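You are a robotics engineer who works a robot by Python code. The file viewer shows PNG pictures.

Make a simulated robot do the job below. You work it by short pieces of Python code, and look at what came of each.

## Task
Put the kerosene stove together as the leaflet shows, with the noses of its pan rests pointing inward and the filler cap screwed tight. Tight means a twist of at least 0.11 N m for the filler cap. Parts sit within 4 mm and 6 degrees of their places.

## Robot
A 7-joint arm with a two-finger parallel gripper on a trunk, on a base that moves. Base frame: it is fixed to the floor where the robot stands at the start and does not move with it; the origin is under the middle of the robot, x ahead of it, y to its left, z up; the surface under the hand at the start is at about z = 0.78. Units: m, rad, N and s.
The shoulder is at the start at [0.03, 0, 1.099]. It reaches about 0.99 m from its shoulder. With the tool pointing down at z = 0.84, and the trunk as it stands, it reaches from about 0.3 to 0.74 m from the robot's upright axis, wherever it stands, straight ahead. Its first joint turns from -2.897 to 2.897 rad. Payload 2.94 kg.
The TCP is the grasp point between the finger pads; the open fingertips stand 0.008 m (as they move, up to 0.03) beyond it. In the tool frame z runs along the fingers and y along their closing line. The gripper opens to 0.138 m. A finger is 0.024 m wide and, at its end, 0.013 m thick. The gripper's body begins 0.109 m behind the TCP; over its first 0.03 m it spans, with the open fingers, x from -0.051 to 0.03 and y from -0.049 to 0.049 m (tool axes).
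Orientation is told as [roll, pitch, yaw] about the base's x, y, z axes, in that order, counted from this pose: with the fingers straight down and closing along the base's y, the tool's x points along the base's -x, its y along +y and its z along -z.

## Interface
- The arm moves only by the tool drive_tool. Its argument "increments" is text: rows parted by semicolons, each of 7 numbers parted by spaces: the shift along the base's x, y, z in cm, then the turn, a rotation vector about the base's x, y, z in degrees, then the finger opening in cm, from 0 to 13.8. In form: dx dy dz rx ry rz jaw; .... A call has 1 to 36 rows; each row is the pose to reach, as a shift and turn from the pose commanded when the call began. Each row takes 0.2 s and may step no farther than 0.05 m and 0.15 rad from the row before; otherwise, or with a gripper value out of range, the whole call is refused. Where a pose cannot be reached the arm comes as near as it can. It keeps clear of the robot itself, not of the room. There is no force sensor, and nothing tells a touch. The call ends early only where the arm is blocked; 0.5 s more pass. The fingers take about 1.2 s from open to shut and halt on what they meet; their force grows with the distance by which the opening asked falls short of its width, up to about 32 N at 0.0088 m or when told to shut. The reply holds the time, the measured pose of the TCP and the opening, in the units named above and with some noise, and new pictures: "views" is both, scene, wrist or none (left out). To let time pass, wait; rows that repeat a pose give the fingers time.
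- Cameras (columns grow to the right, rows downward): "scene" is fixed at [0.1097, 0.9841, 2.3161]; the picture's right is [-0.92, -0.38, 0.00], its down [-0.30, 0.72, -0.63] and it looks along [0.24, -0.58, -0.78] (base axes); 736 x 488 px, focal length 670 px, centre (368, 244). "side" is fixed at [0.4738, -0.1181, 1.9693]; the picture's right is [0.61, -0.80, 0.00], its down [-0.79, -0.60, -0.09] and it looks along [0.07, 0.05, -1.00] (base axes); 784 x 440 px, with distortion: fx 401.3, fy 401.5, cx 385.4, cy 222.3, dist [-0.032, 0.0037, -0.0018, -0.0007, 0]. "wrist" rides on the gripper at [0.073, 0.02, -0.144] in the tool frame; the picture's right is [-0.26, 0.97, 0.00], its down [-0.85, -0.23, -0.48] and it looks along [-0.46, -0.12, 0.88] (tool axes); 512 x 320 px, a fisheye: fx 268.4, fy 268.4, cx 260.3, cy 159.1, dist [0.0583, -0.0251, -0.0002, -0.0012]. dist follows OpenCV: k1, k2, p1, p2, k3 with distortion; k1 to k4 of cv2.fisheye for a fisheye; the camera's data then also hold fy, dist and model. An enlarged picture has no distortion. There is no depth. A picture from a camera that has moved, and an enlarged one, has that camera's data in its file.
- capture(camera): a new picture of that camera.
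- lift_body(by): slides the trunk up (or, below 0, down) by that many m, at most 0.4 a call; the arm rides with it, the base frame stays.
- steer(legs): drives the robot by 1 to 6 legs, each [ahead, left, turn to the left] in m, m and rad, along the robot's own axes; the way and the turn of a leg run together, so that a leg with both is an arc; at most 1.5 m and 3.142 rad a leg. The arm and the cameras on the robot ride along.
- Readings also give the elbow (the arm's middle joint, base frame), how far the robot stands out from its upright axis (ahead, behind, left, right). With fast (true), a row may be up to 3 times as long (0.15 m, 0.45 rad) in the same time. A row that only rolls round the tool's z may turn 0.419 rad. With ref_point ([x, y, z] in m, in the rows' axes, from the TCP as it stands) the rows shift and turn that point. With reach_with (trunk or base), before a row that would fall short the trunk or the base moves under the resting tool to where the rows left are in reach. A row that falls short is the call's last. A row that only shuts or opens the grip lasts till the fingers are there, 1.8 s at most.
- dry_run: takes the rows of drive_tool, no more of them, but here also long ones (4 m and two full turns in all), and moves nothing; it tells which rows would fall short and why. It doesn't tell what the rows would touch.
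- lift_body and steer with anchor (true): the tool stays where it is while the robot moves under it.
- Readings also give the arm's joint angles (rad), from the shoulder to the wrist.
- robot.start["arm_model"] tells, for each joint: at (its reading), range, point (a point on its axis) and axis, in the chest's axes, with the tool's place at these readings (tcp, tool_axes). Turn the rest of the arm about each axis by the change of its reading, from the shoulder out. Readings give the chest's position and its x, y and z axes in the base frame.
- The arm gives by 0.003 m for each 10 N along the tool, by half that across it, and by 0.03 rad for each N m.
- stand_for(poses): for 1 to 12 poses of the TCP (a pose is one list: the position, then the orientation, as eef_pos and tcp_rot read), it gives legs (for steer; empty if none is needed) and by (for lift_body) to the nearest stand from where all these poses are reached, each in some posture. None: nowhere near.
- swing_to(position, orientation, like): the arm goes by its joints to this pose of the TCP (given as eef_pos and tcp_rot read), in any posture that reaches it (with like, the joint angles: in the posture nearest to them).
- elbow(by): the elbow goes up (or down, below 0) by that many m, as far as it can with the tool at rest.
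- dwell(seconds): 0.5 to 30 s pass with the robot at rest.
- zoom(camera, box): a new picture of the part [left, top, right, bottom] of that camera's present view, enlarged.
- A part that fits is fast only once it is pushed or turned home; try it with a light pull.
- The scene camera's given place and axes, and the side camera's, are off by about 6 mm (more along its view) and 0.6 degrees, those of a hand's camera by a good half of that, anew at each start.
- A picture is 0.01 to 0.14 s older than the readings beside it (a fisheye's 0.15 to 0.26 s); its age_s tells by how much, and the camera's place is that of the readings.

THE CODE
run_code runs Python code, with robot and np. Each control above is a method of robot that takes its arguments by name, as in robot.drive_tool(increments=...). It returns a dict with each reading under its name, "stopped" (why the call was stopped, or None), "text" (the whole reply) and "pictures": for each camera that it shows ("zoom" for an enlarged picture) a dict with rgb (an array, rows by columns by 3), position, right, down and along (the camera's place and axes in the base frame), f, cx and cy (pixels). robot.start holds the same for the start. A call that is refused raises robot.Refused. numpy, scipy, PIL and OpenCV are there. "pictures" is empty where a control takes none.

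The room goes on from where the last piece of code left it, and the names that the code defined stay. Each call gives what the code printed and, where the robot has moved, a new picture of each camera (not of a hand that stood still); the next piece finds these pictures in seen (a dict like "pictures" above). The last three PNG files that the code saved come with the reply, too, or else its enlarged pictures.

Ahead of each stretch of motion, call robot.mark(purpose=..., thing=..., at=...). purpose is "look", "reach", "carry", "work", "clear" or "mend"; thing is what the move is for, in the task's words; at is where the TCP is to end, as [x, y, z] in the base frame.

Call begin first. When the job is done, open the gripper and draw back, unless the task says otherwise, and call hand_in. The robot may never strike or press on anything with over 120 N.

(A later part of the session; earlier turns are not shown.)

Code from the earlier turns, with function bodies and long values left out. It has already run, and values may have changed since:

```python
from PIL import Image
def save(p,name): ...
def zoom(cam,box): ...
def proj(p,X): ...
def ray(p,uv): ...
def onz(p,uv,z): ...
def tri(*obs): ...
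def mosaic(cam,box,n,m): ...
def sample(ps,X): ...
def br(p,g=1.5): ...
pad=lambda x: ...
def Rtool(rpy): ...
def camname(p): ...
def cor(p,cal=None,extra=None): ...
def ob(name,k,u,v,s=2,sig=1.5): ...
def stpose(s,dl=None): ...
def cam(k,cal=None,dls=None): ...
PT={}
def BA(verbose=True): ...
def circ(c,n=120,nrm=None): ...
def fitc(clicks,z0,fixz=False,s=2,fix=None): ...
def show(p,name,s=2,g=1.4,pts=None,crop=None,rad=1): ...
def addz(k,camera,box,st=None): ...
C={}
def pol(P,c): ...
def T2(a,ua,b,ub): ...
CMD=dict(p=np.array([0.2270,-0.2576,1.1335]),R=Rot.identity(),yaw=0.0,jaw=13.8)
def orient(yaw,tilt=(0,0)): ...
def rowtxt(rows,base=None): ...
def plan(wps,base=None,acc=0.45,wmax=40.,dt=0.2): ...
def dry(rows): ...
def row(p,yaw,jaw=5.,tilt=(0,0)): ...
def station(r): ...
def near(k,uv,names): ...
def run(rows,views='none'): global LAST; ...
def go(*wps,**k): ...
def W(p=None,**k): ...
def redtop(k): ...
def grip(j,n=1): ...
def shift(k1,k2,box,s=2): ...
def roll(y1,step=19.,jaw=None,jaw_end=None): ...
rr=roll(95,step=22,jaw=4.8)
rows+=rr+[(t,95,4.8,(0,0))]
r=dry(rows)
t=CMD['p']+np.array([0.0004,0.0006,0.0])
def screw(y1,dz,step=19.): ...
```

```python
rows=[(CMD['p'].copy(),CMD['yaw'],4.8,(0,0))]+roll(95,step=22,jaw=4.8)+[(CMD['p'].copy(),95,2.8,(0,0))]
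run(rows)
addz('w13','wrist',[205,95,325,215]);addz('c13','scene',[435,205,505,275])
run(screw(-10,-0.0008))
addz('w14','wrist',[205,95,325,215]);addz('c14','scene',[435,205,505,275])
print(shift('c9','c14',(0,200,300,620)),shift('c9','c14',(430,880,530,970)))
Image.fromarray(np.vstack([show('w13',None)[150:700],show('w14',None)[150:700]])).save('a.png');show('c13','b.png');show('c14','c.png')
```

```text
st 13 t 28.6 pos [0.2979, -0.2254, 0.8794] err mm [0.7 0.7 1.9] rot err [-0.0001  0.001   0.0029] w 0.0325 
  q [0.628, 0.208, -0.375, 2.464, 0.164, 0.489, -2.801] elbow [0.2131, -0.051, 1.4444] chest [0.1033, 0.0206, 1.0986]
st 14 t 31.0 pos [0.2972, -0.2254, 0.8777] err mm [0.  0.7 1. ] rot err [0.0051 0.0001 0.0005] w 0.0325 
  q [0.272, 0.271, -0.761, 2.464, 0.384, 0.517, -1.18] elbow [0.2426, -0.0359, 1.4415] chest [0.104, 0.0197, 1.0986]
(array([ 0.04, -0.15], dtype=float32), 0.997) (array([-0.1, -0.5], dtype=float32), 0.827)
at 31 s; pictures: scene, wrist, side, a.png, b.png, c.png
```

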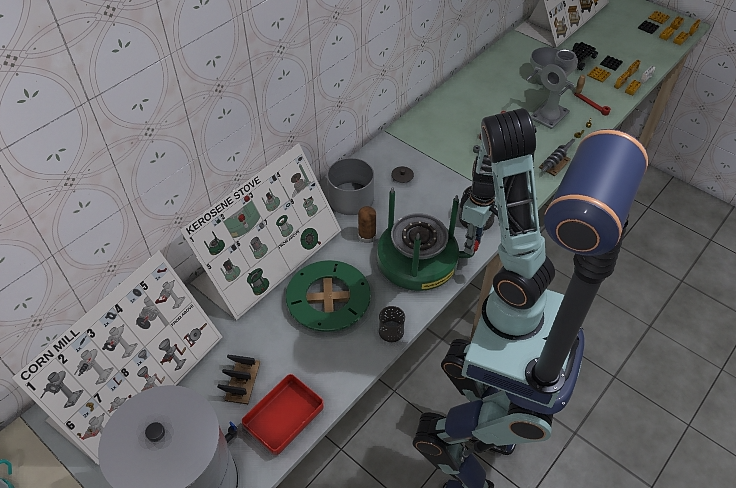

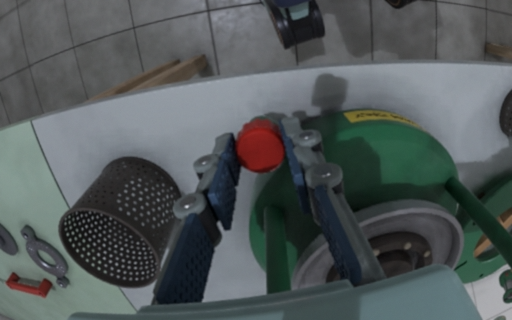

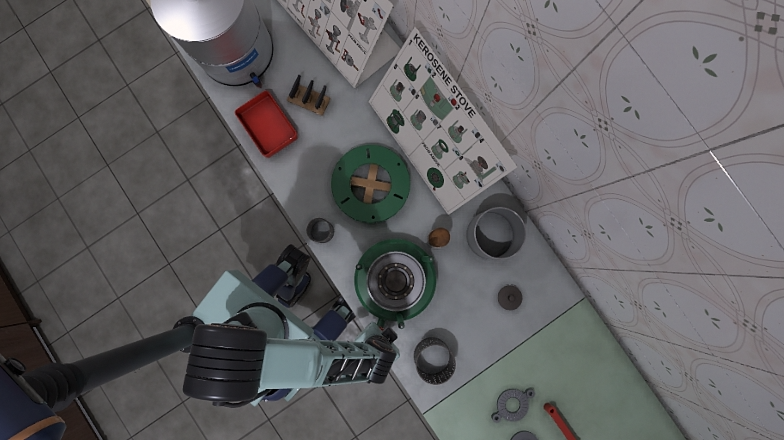

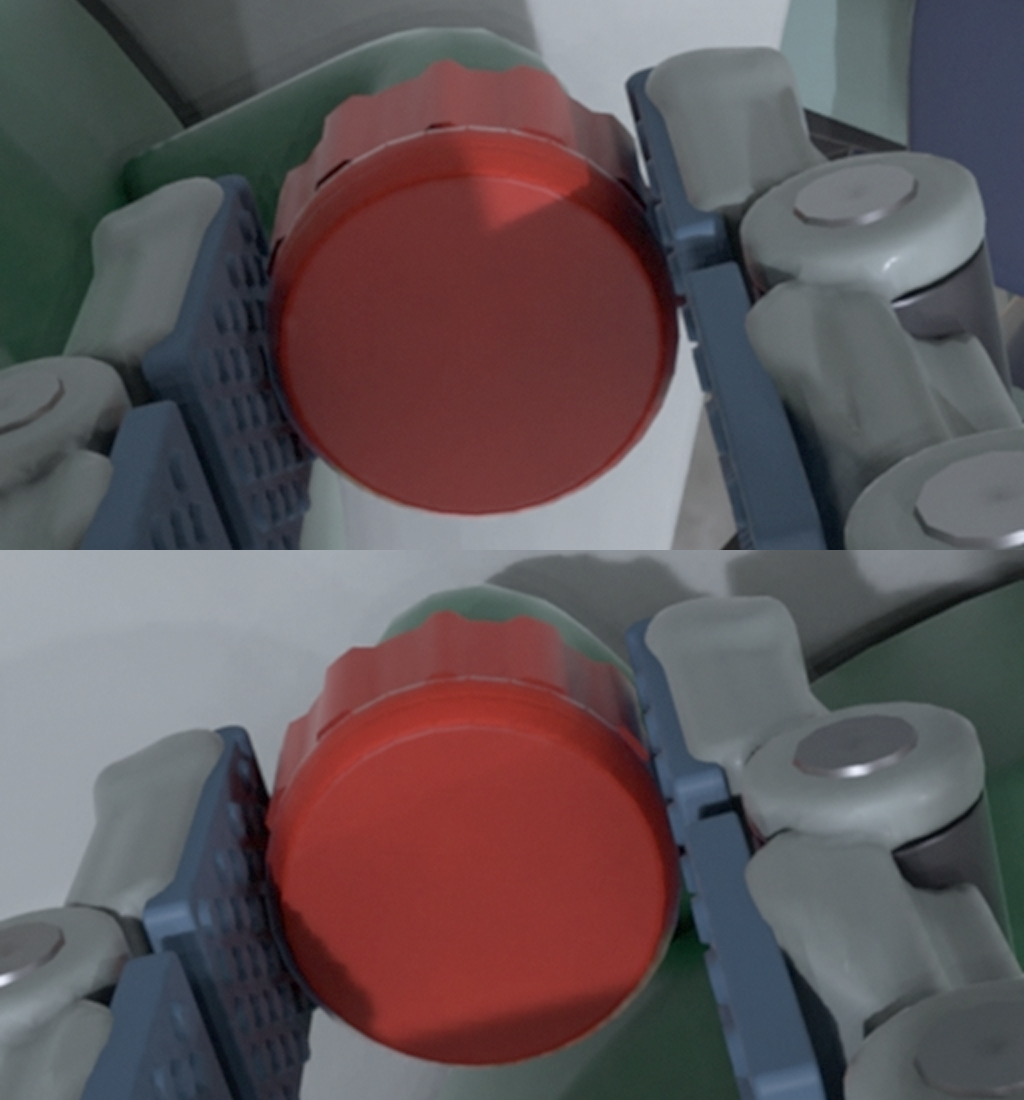

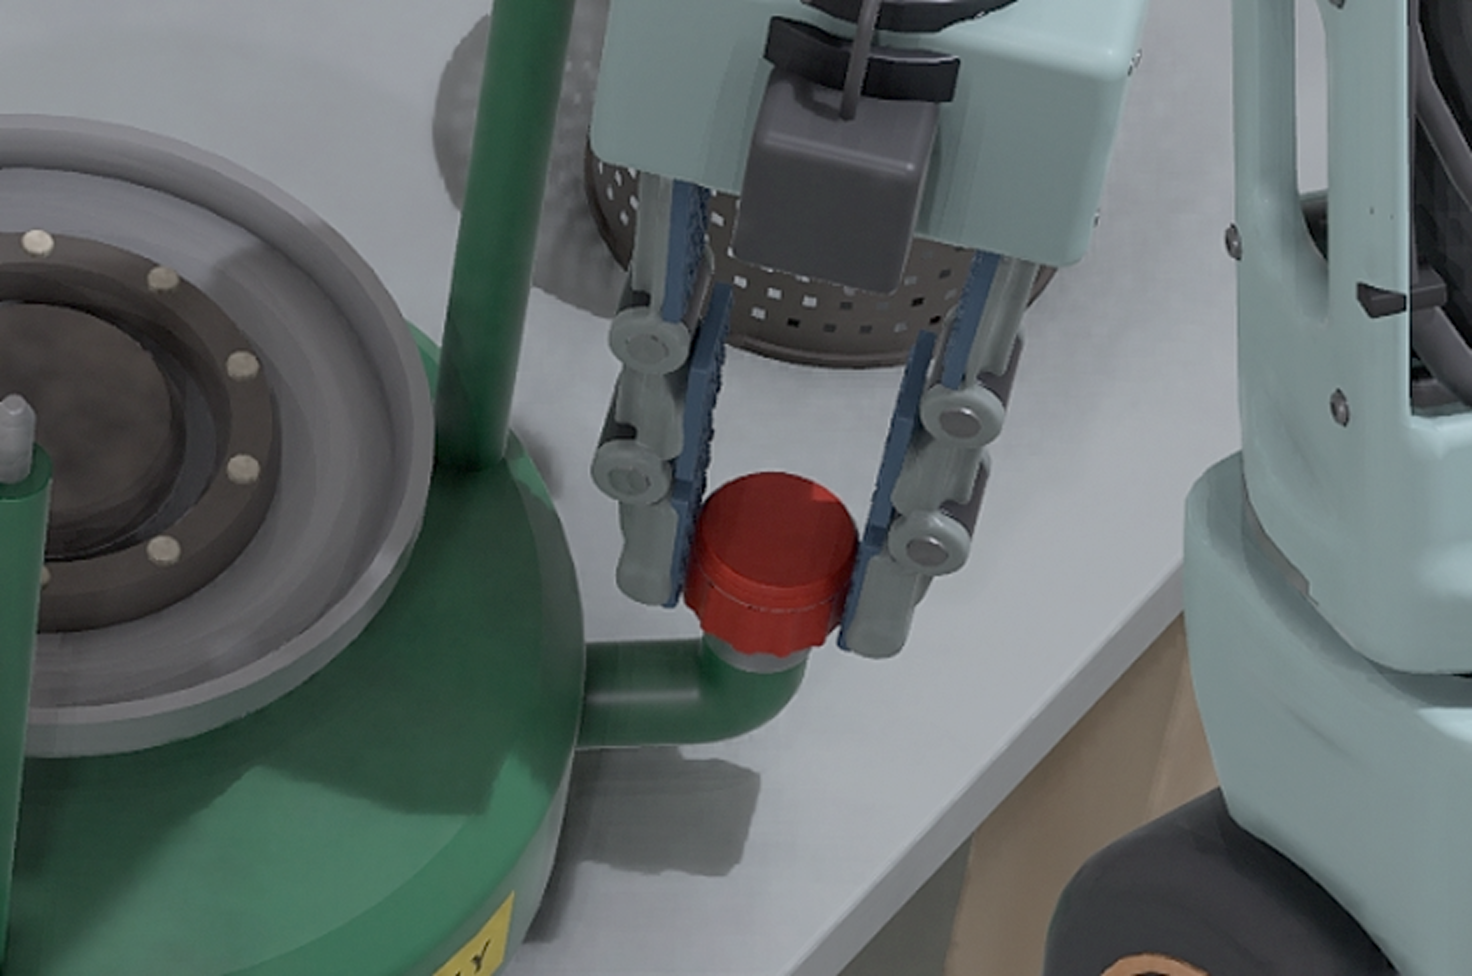

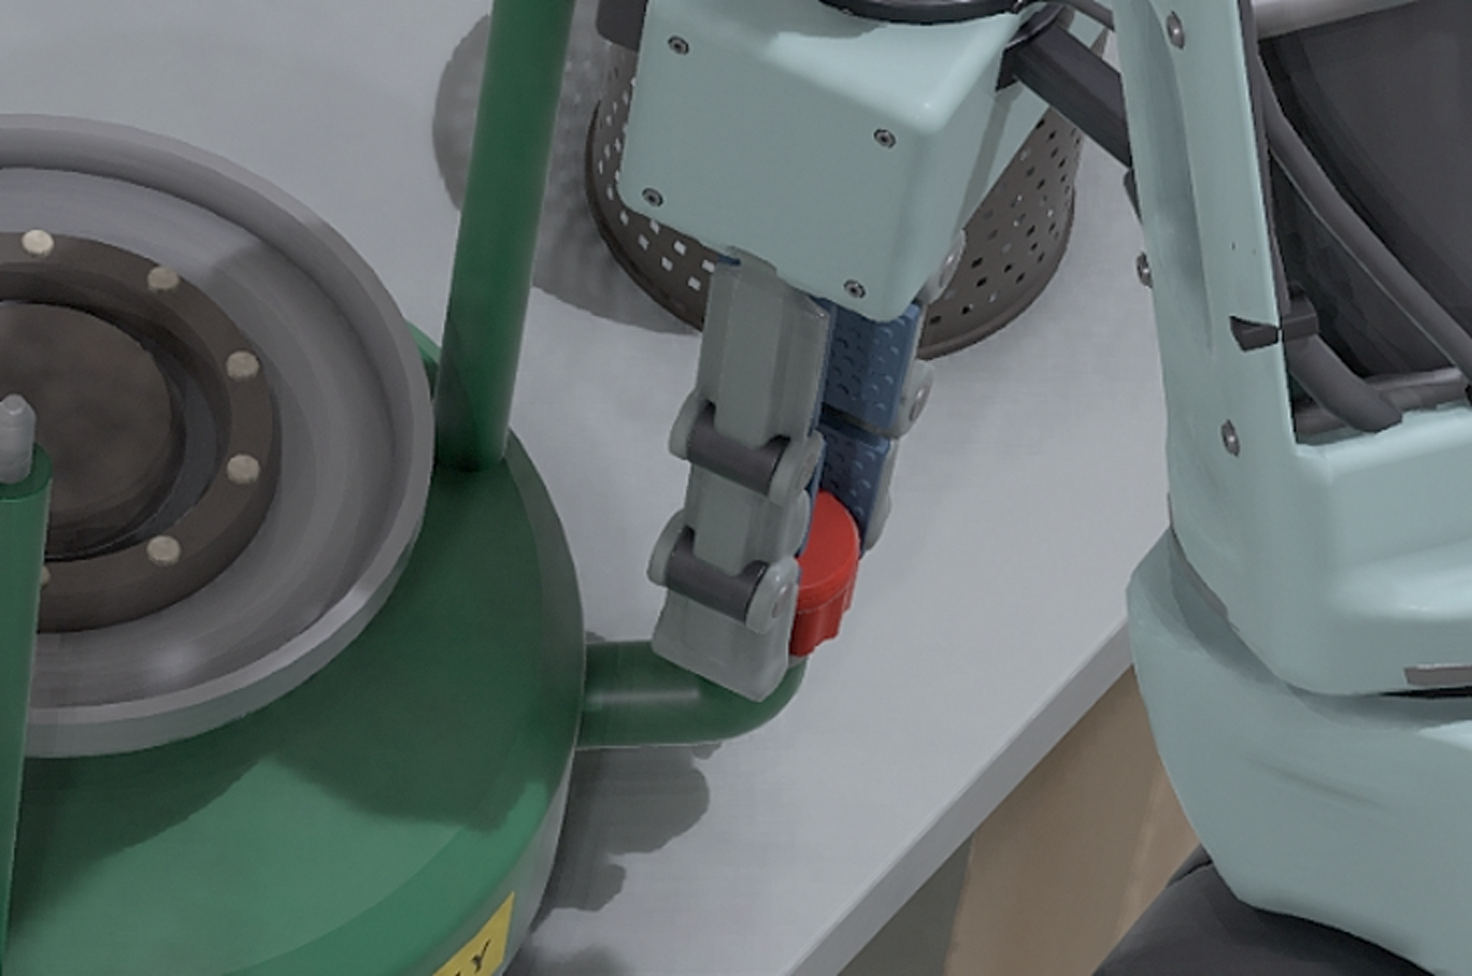

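```python
run(roll(-75,step=15))
addz('w15','wrist',[205,95,325,215]);addz('c15','scene',[435,205,505,275])
print(shift('c9','c15',(0,200,300,620)),shift('c9','c15',(430,880,530,970)))
Image.fromarray(np.vstack([show('w14',None)[150:700],show('w15',None)[150:700]])).save('a.png');show('c15','c.png')
```

```text
st 15 t 32.6 pos [0.2981, -0.2253, 0.8767] err mm [0.9 0.8 0. ] rot err [ 0.0033  0.003  -0.002 ] w 0.0325 
  q [0.01, 0.377, -1.059, 2.464, 0.625, 0.581, -0.271] elbow [0.2836, -0.0121, 1.427] chest [0.1041, 0.0198, 1.0982]
(array([ 0.17, -0.33], dtype=float32), 0.991) (array([-0.11,  0.08], dtype=float32), 0.971)
at 33 s; pictures: scene, wrist, side, a.png, c.png
```

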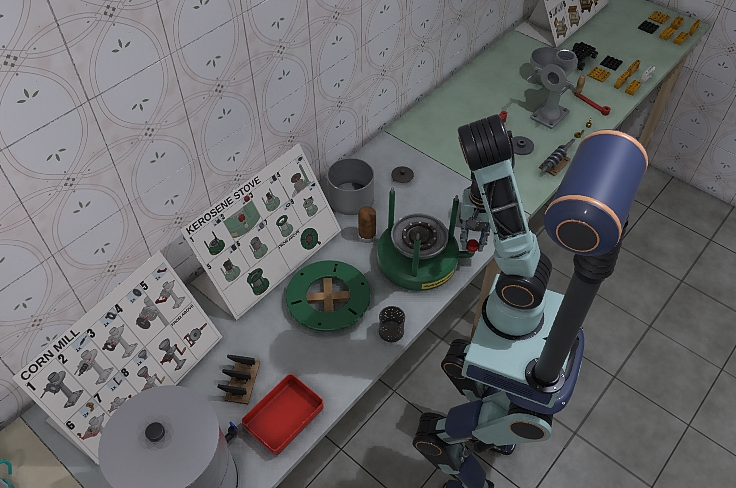

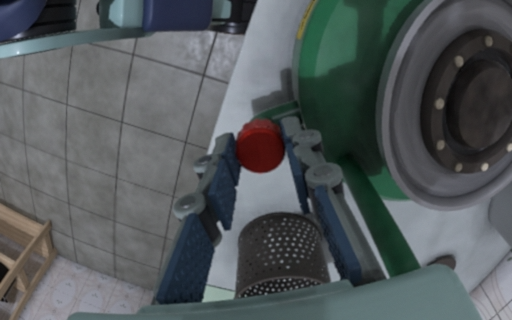

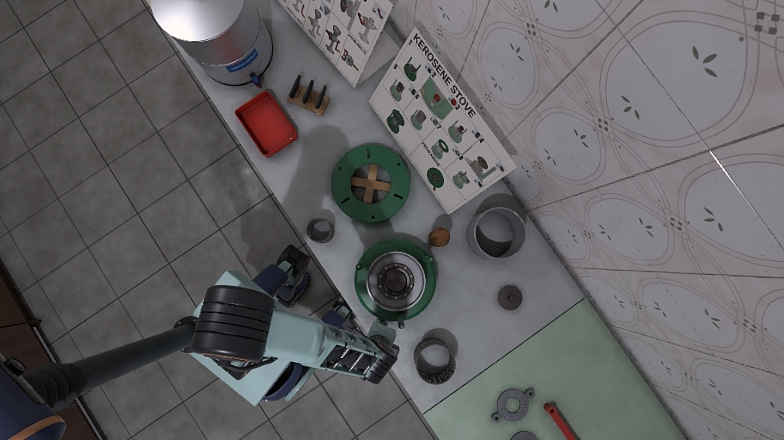

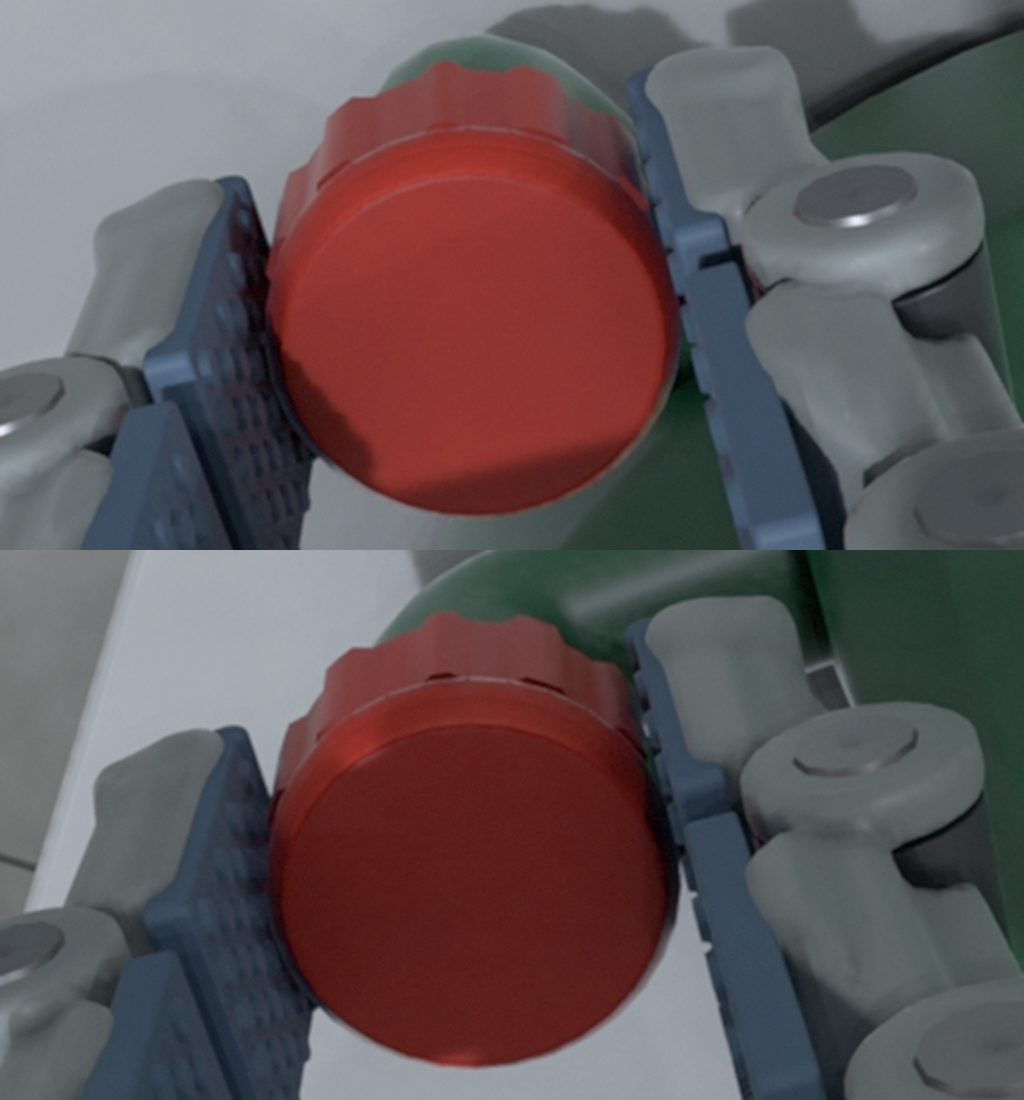

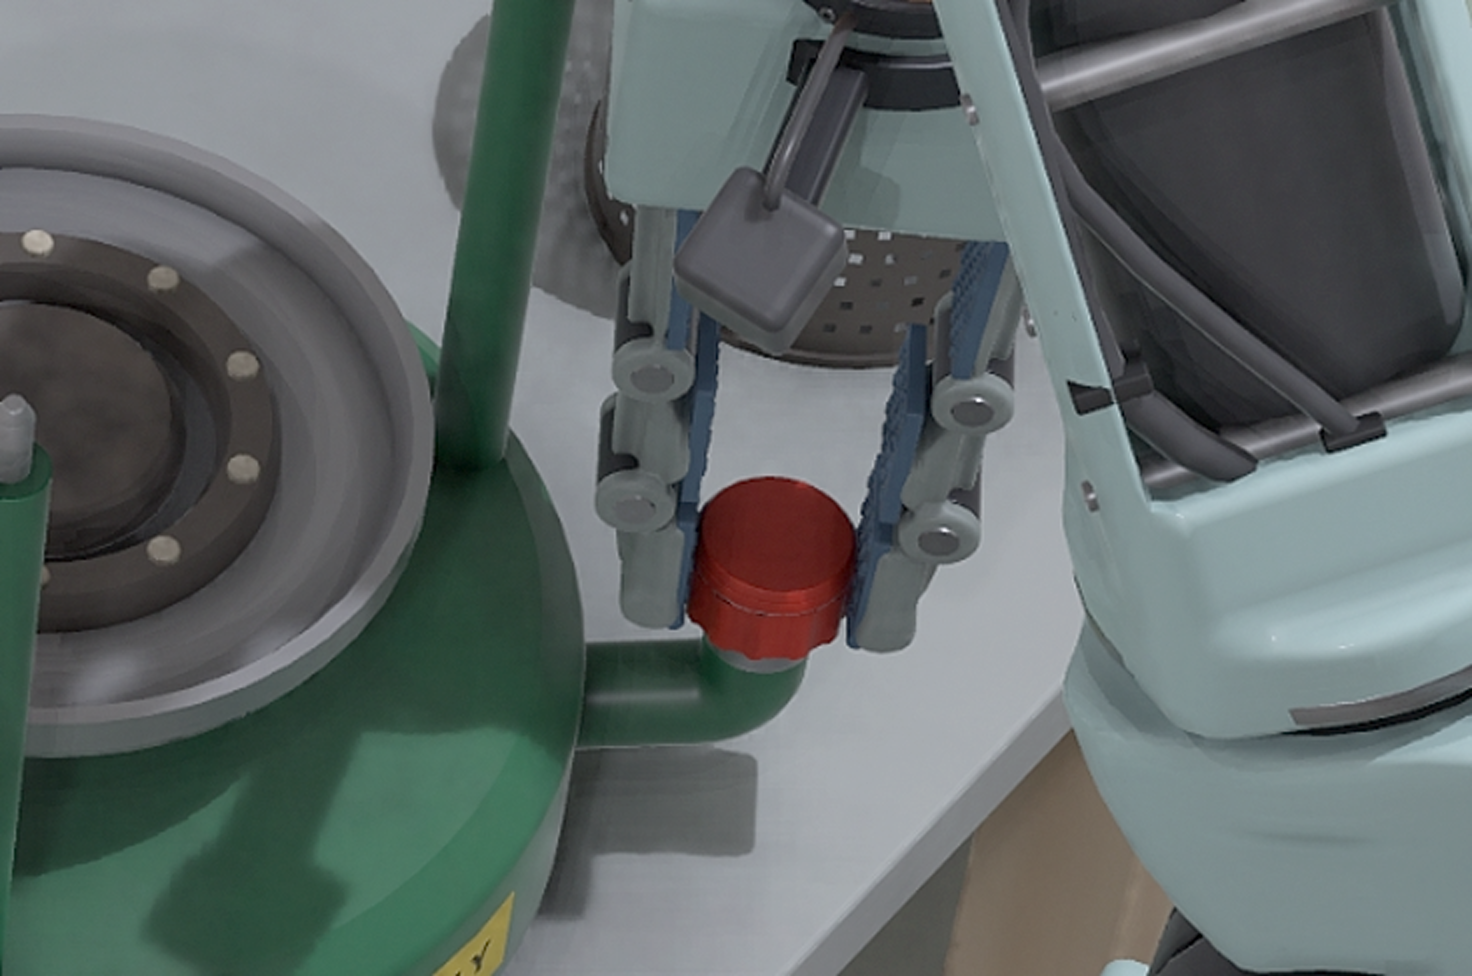

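```python
run(screw(-147,-0.0007,step=15))
addz('w16','wrist',[205,95,325,215]);addz('c16','scene',[435,205,505,275])
print(shift('c9','c16',(0,200,300,620)),shift('c9','c16',(430,880,530,970)))
Image.fromarray(np.vstack([show('w15',None)[150:700],show('w16',None)[150:700]])).save('a.png');show('c16','c.png')
```

```text
st 16 t 34.1 pos [0.2967, -0.2252, 0.8756] err mm [-0.5  0.9 -0.4] rot err [-0.002  -0.0025  0.0116] w 0.0324 
  q [-0.166, 0.586, -1.307, 2.468, 0.923, 0.738, 0.689] elbow [0.3418, 0.0221, 1.3951] chest [0.1041, 0.0197, 1.0981]
(array([ 0.09, -0.36], dtype=float32), 0.973) (array([-0.41,  0.53], dtype=float32), 0.947)
at 34 s; pictures: scene, wrist, side, a.png, c.png
```

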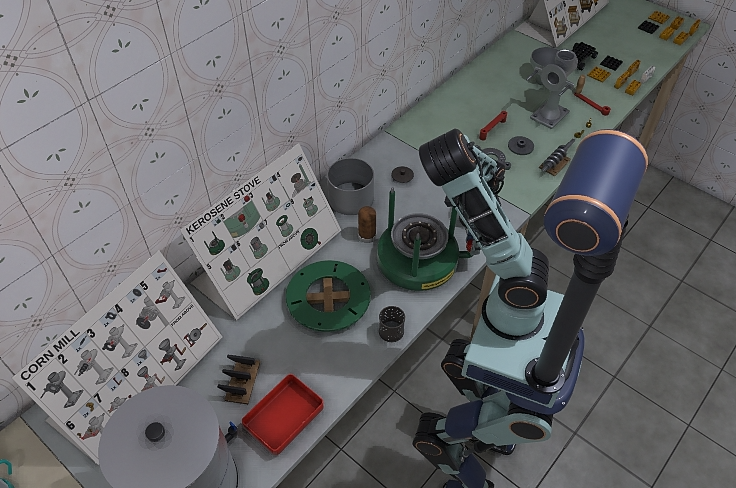

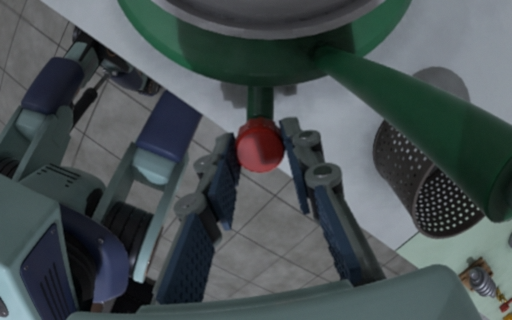

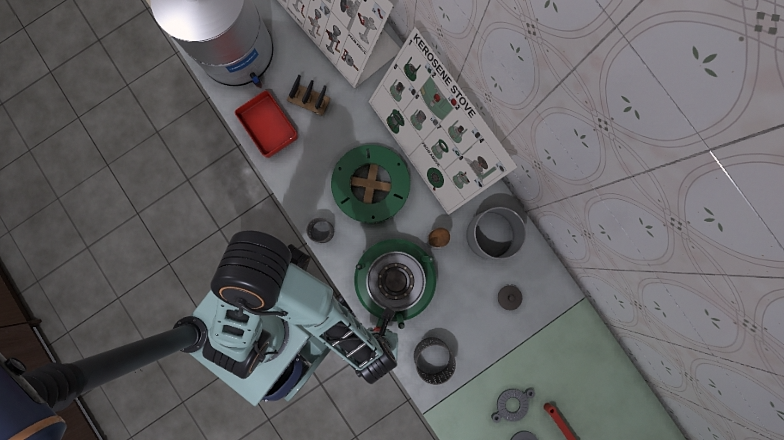

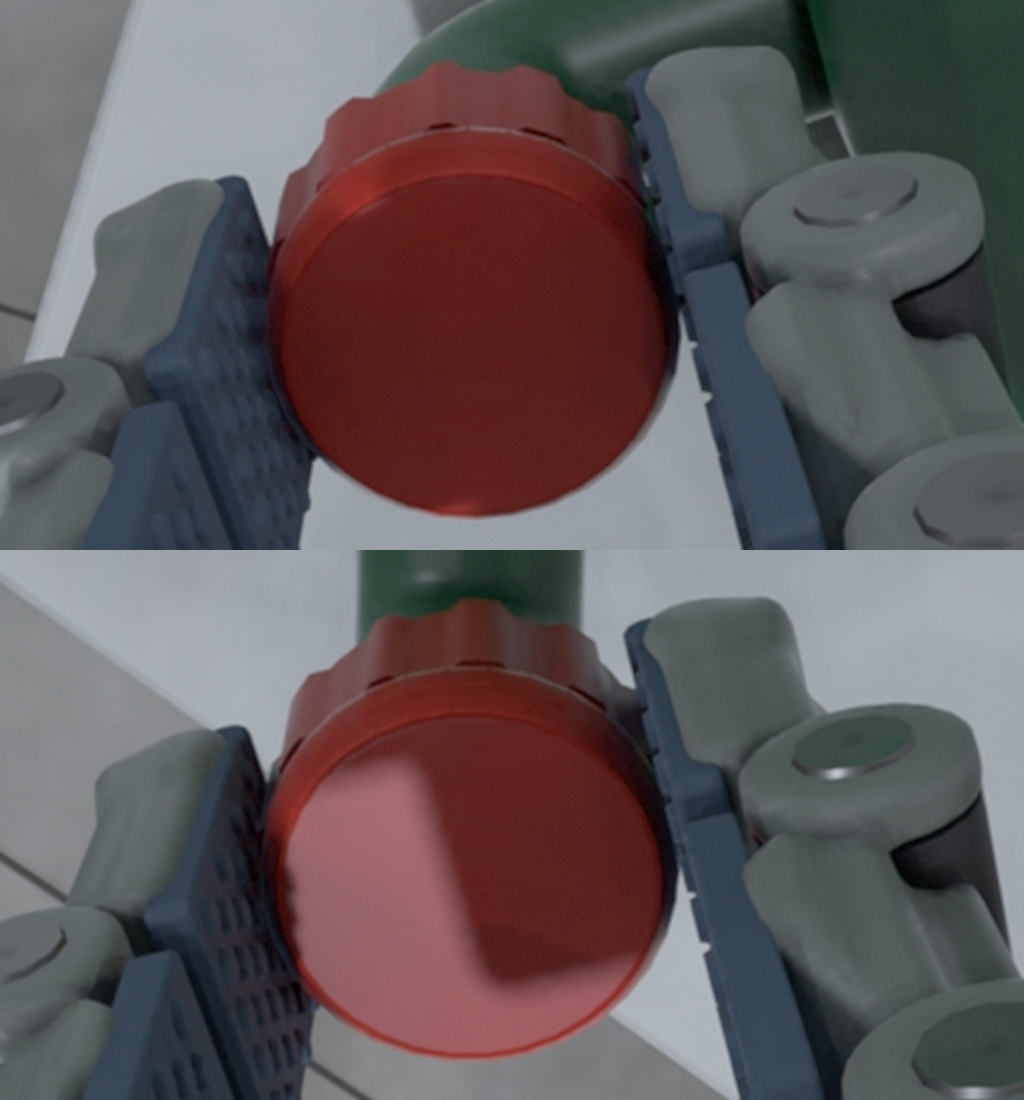

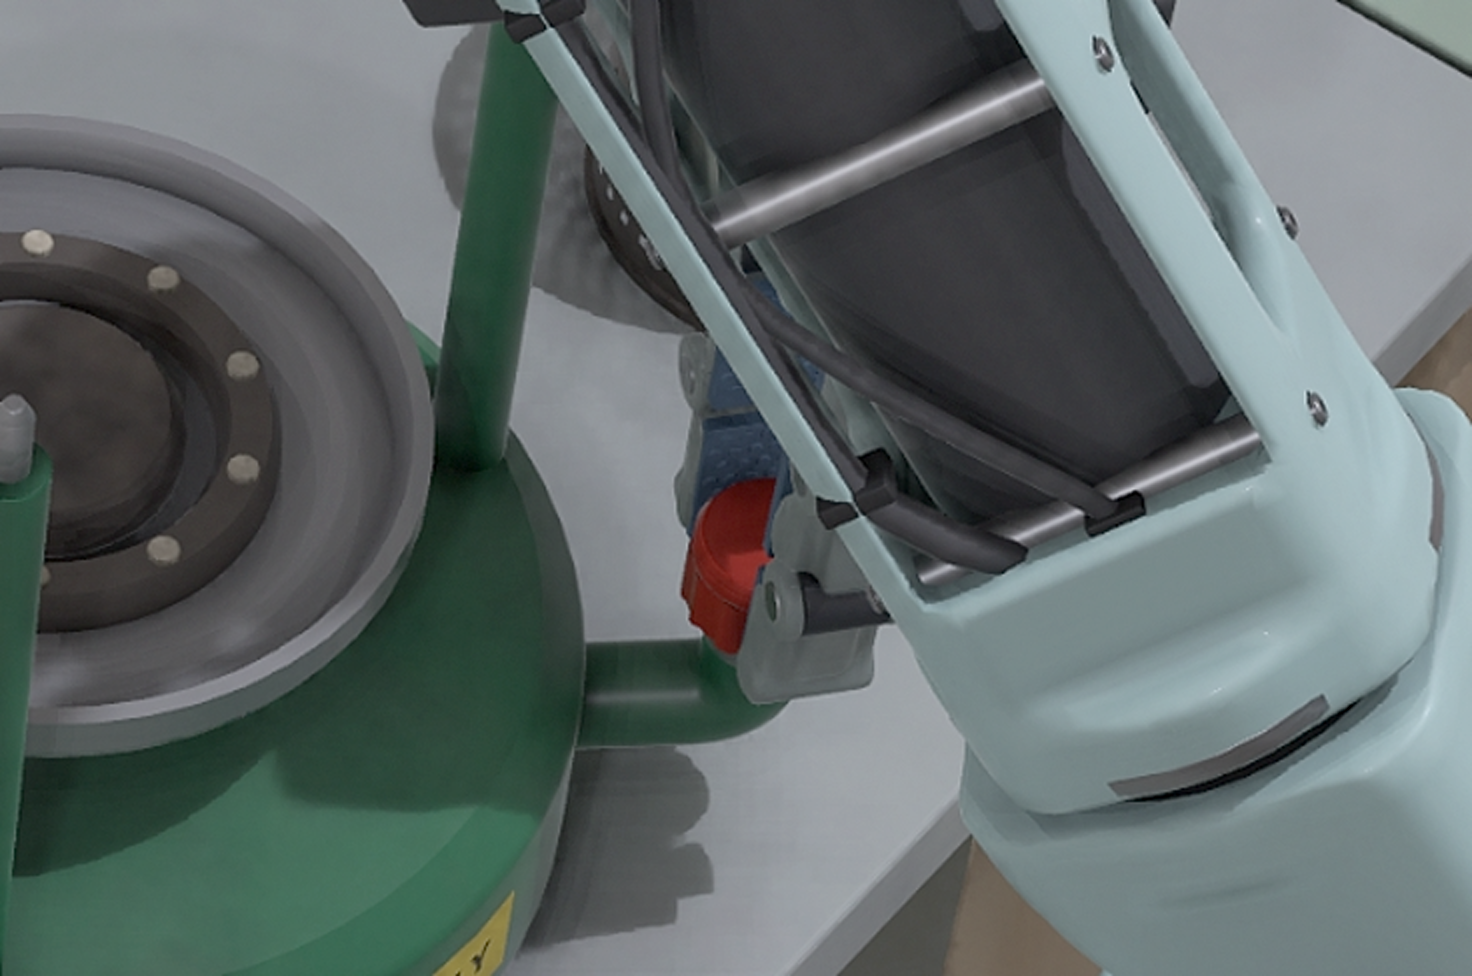

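```python
CL={'in_top':({'sc_l':[(1082,660),(1350,660),(1216,547),(1216,775)],'si_l':[(372,735),(465,638),(465,828),(557,735)]},0.85),
'out_top':({'sc_st':[(1039,148),(1335,148),(1187,37),(1187,254)],'si_r':[(312,655),(602,655),(457,504),(457,801)],'wr_r':[(191,262),(350,396),(320,143),(480,270)]},0.87),
'dish':({'sc_st':[(461,440),(926,445),(693,269),(693,626)],'si_st':[(539,385),(1002,385),(770,151),(770,618)]},0.9),
'dr_top':({'sc_r':[(73,380),(570,380),(321,201),(321,555)],'si_d':[(681,450),(1299,450),(990,141),(990,759)]},0.89)}
for k,(a,b) in CL.items(): C[k]=fitc(a,b)
ic=C['in_top']
robot.mark(purpose='clear',thing='filler cap',at=[0.2975,-0.225,1.0])
p=CMD['p'].copy()
rows=[(p,CMD['yaw'],5.0,(0,0))]
b=dict(CMD);b['jaw']=5.0
main=plan([W([p[0],p[1],0.93],yaw=-140,r=0.02),W([p[0]+0.005,p[1]+0.005,1.085],yaw=-110,r=0.06),W([ic[0]-0.001,ic[1]-0.001,1.085],yaw=-50,jaw=9.0,r=0.09),W([ic[0]-0.001,ic[1]-0.001,0.895],yaw=-20)],base=b)
print(len(main)); r=dry(rows+main)
if 'every row' in r['text']:
    run(rows)
    robot.mark(purpose='reach',thing='inner perforated sleeve',at=[float(ic[0]),float(ic[1]),0.853])
    run(main)
    addz('w17','wrist',[180,55,340,215]);addz('c17','scene',[350,275,440,350]);addz('c17n','scene',[435,205,505,275])
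    pts=[(circ(ic),(255,255,0))]
    show('w17','a.png',pts=pts);show('c17','b.png',pts=pts);show('c17n','c.png')
```

```text
[0.4195 0.0795 0.8492 0.0342] rms mm 0.43
[ 0.3276 -0.3965  0.8711  0.0537] rms mm 0.36
[ 0.4395 -0.1761  0.8922  0.0792] rms mm 0.29
[ 0.7134 -0.3229  0.8864  0.0712] rms mm 0.19
19
every row is in reach
st 17 t 34.6 pos [0.2984, -0.2261, 0.8756] err mm [ 1.2  0.  -0.4] rot err [-0.0006 -0.0028  0.0026] w 0.0495 
  q [-0.164, 0.59, -1.304, 2.47, 0.929, 0.737, 0.695] elbow [0.3419, 0.0209, 1.3929] chest [0.1035, 0.0206, 1.098]
st 18 t 38.9 pos [0.418, 0.0771, 0.8941] err mm [-0.5 -1.4 -0.9] rot err [ 0.0035  0.0008 -0.0029] w 0.0894 
  q [-1.475, 0.749, -1.517, 2.471, 1.012, 0.932, -0.435] elbow [0.1938, 0.2627, 1.3617] chest [0.1035, 0.0206, 1.0984]
at 39 s; pictures: scene, wrist, side, a.png, b.png, c.png
```

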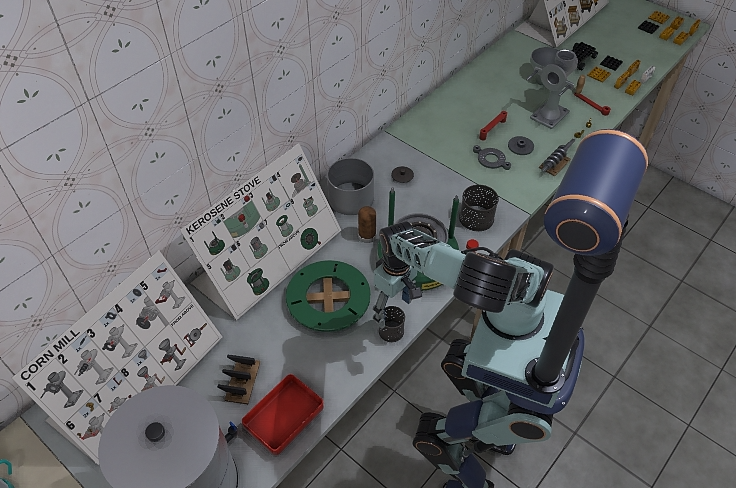

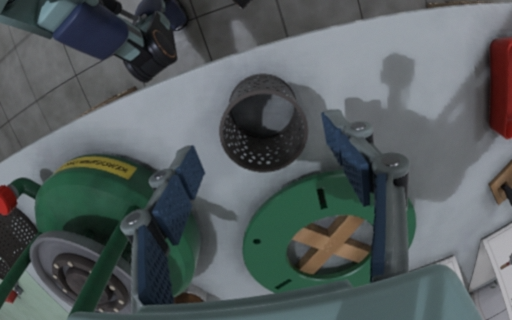

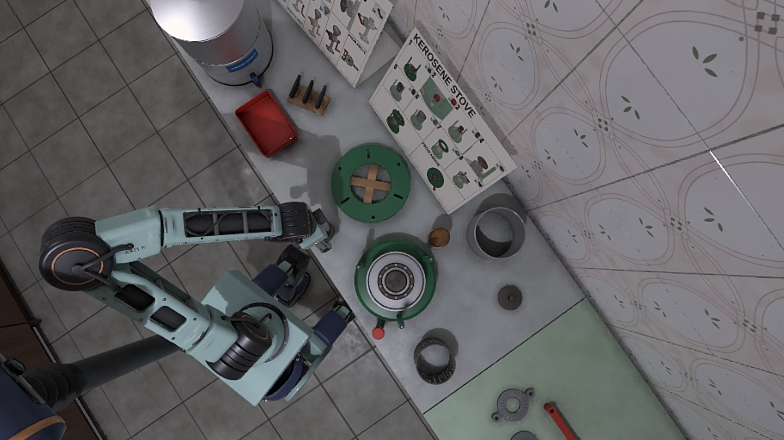

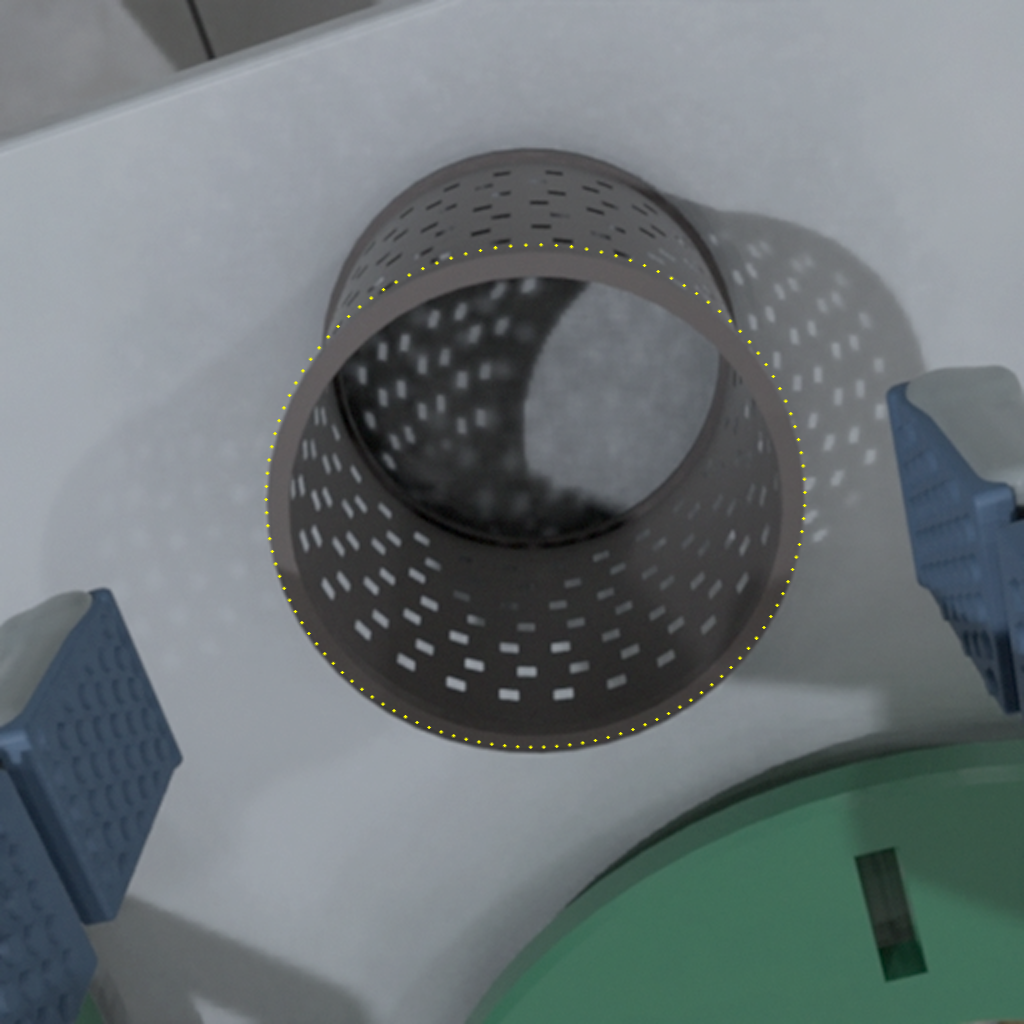

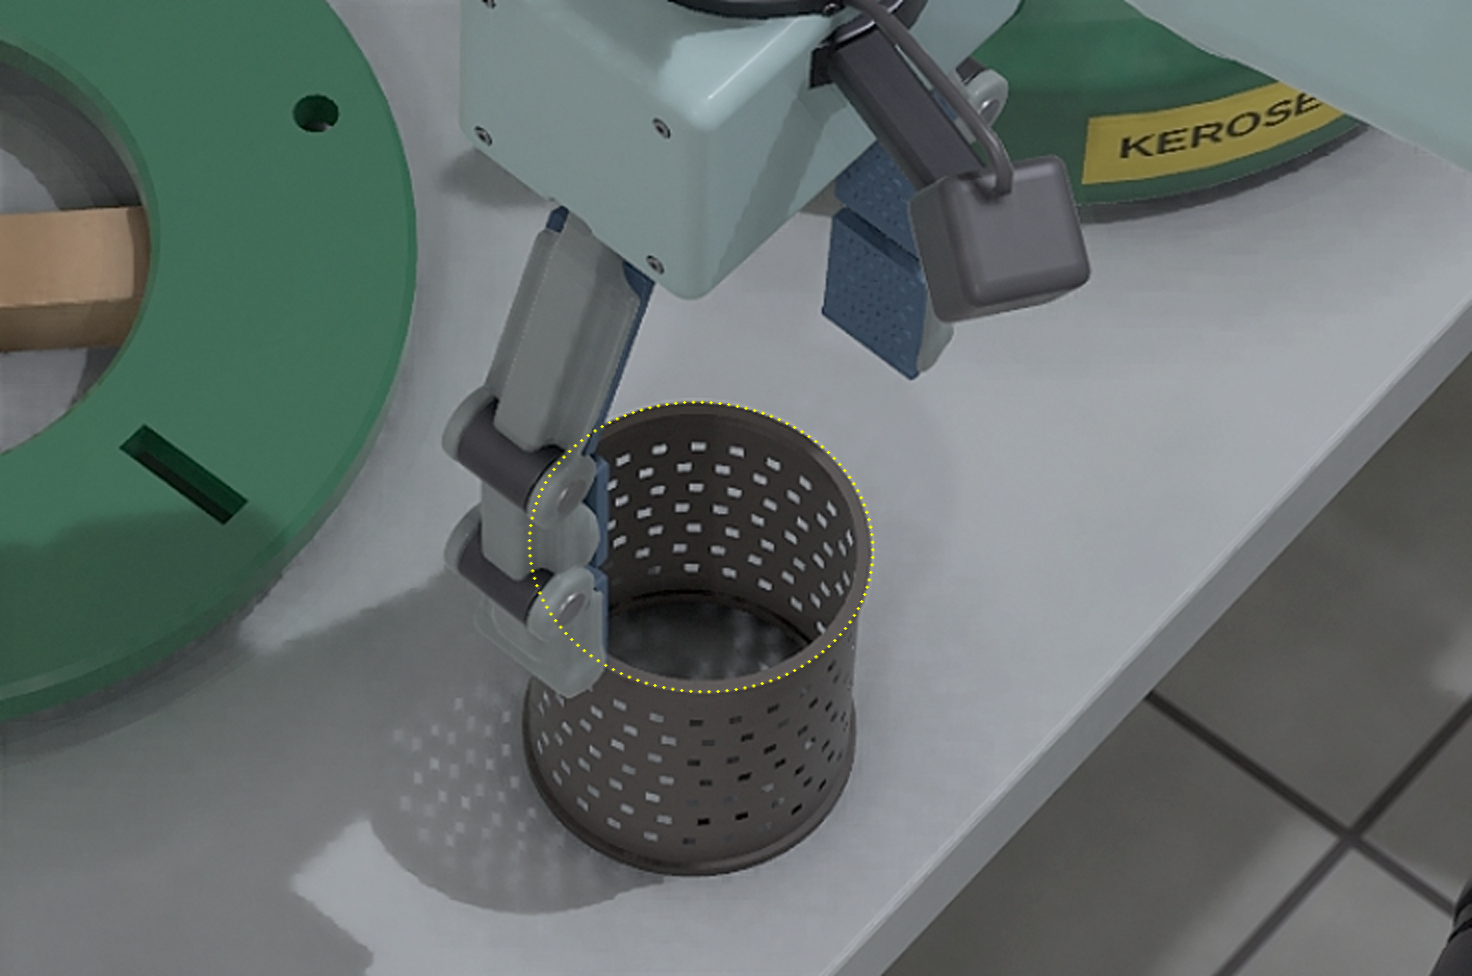

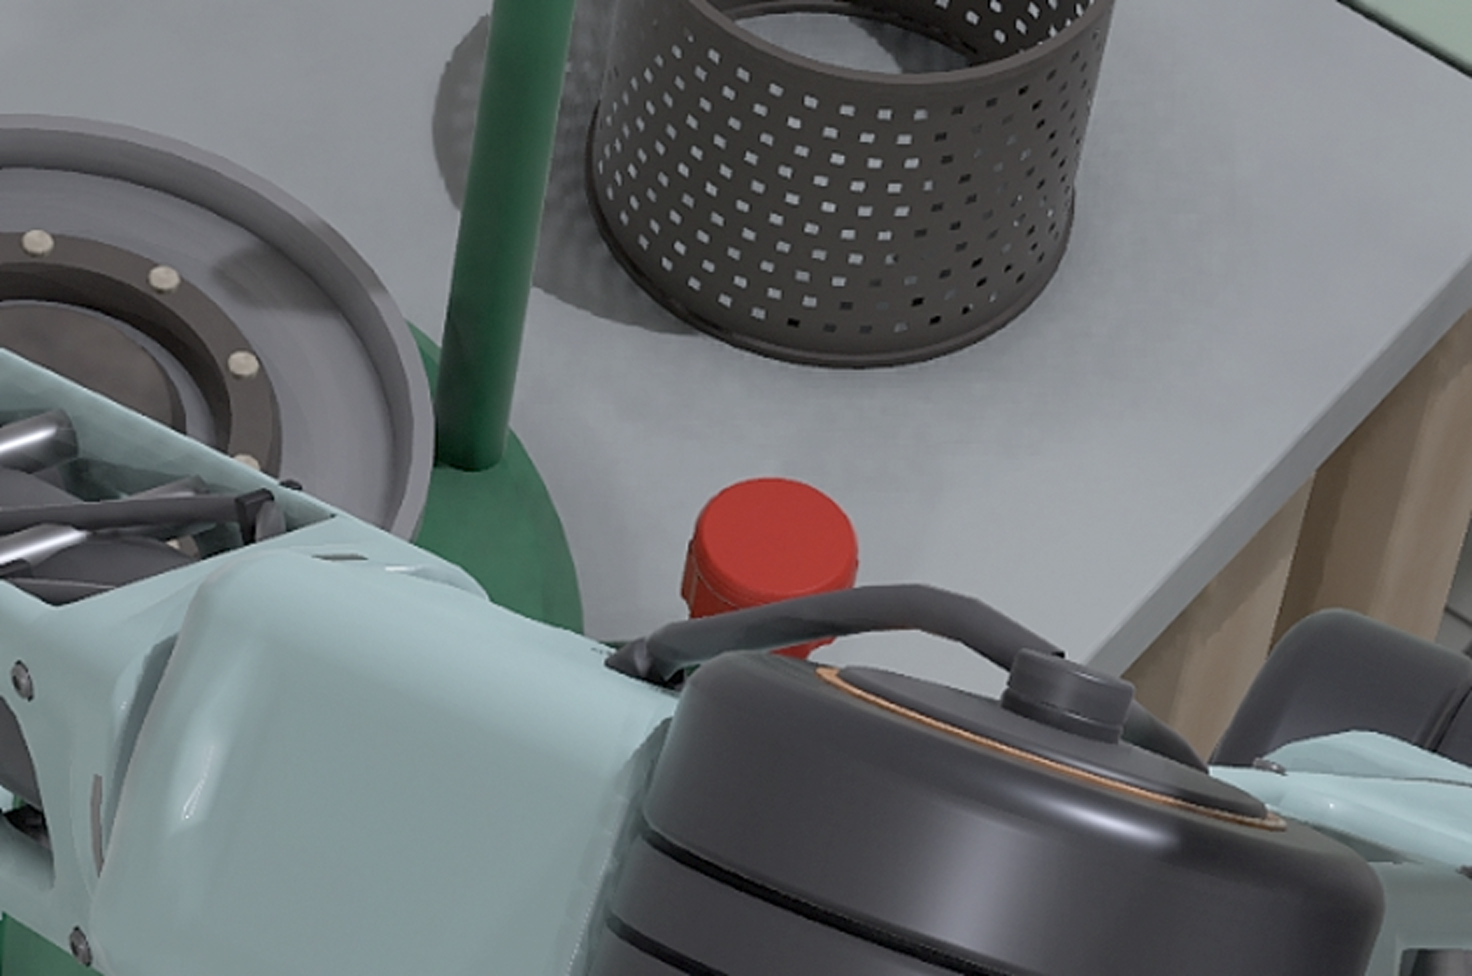

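```python
addz('w17b','wrist',[235,160,385,300])
addz('w17c','wrist',[0,170,160,319])
g=np.array([0.4198,0.0798,0.853])
rows=plan([W([g[0],g[1],0.88],r=0.01),W(g,v=0.12)]); rows+=[(g,CMD['yaw'],6.2,(0,0))]
run(rows)
addz('w19','wrist',[180,55,340,215]);addz('c19','scene',[350,275,440,350])
allp=[(np.array([PT[n] for n in PT if n[0]!='T']),(255,0,255))]
show('w17b','a.png',pts=allp);show('w19','b.png',pts=pts);show('c19','c.png',pts=pts)
```

```text
st 19 t 40.7 pos [0.4207, 0.0781, 0.8515] err mm [ 0.9 -1.7 -1.5] rot err [ 0.0026  0.0012 -0.0049] w 0.069 
  q [-1.344, 0.791, -1.325, 2.48, 1.168, 0.85, -0.527] elbow [0.2259, 0.2669, 1.3467] chest [0.1035, 0.0206, 1.0979]
at 41 s; pictures: scene, wrist, side, a.png, b.png, c.png
```

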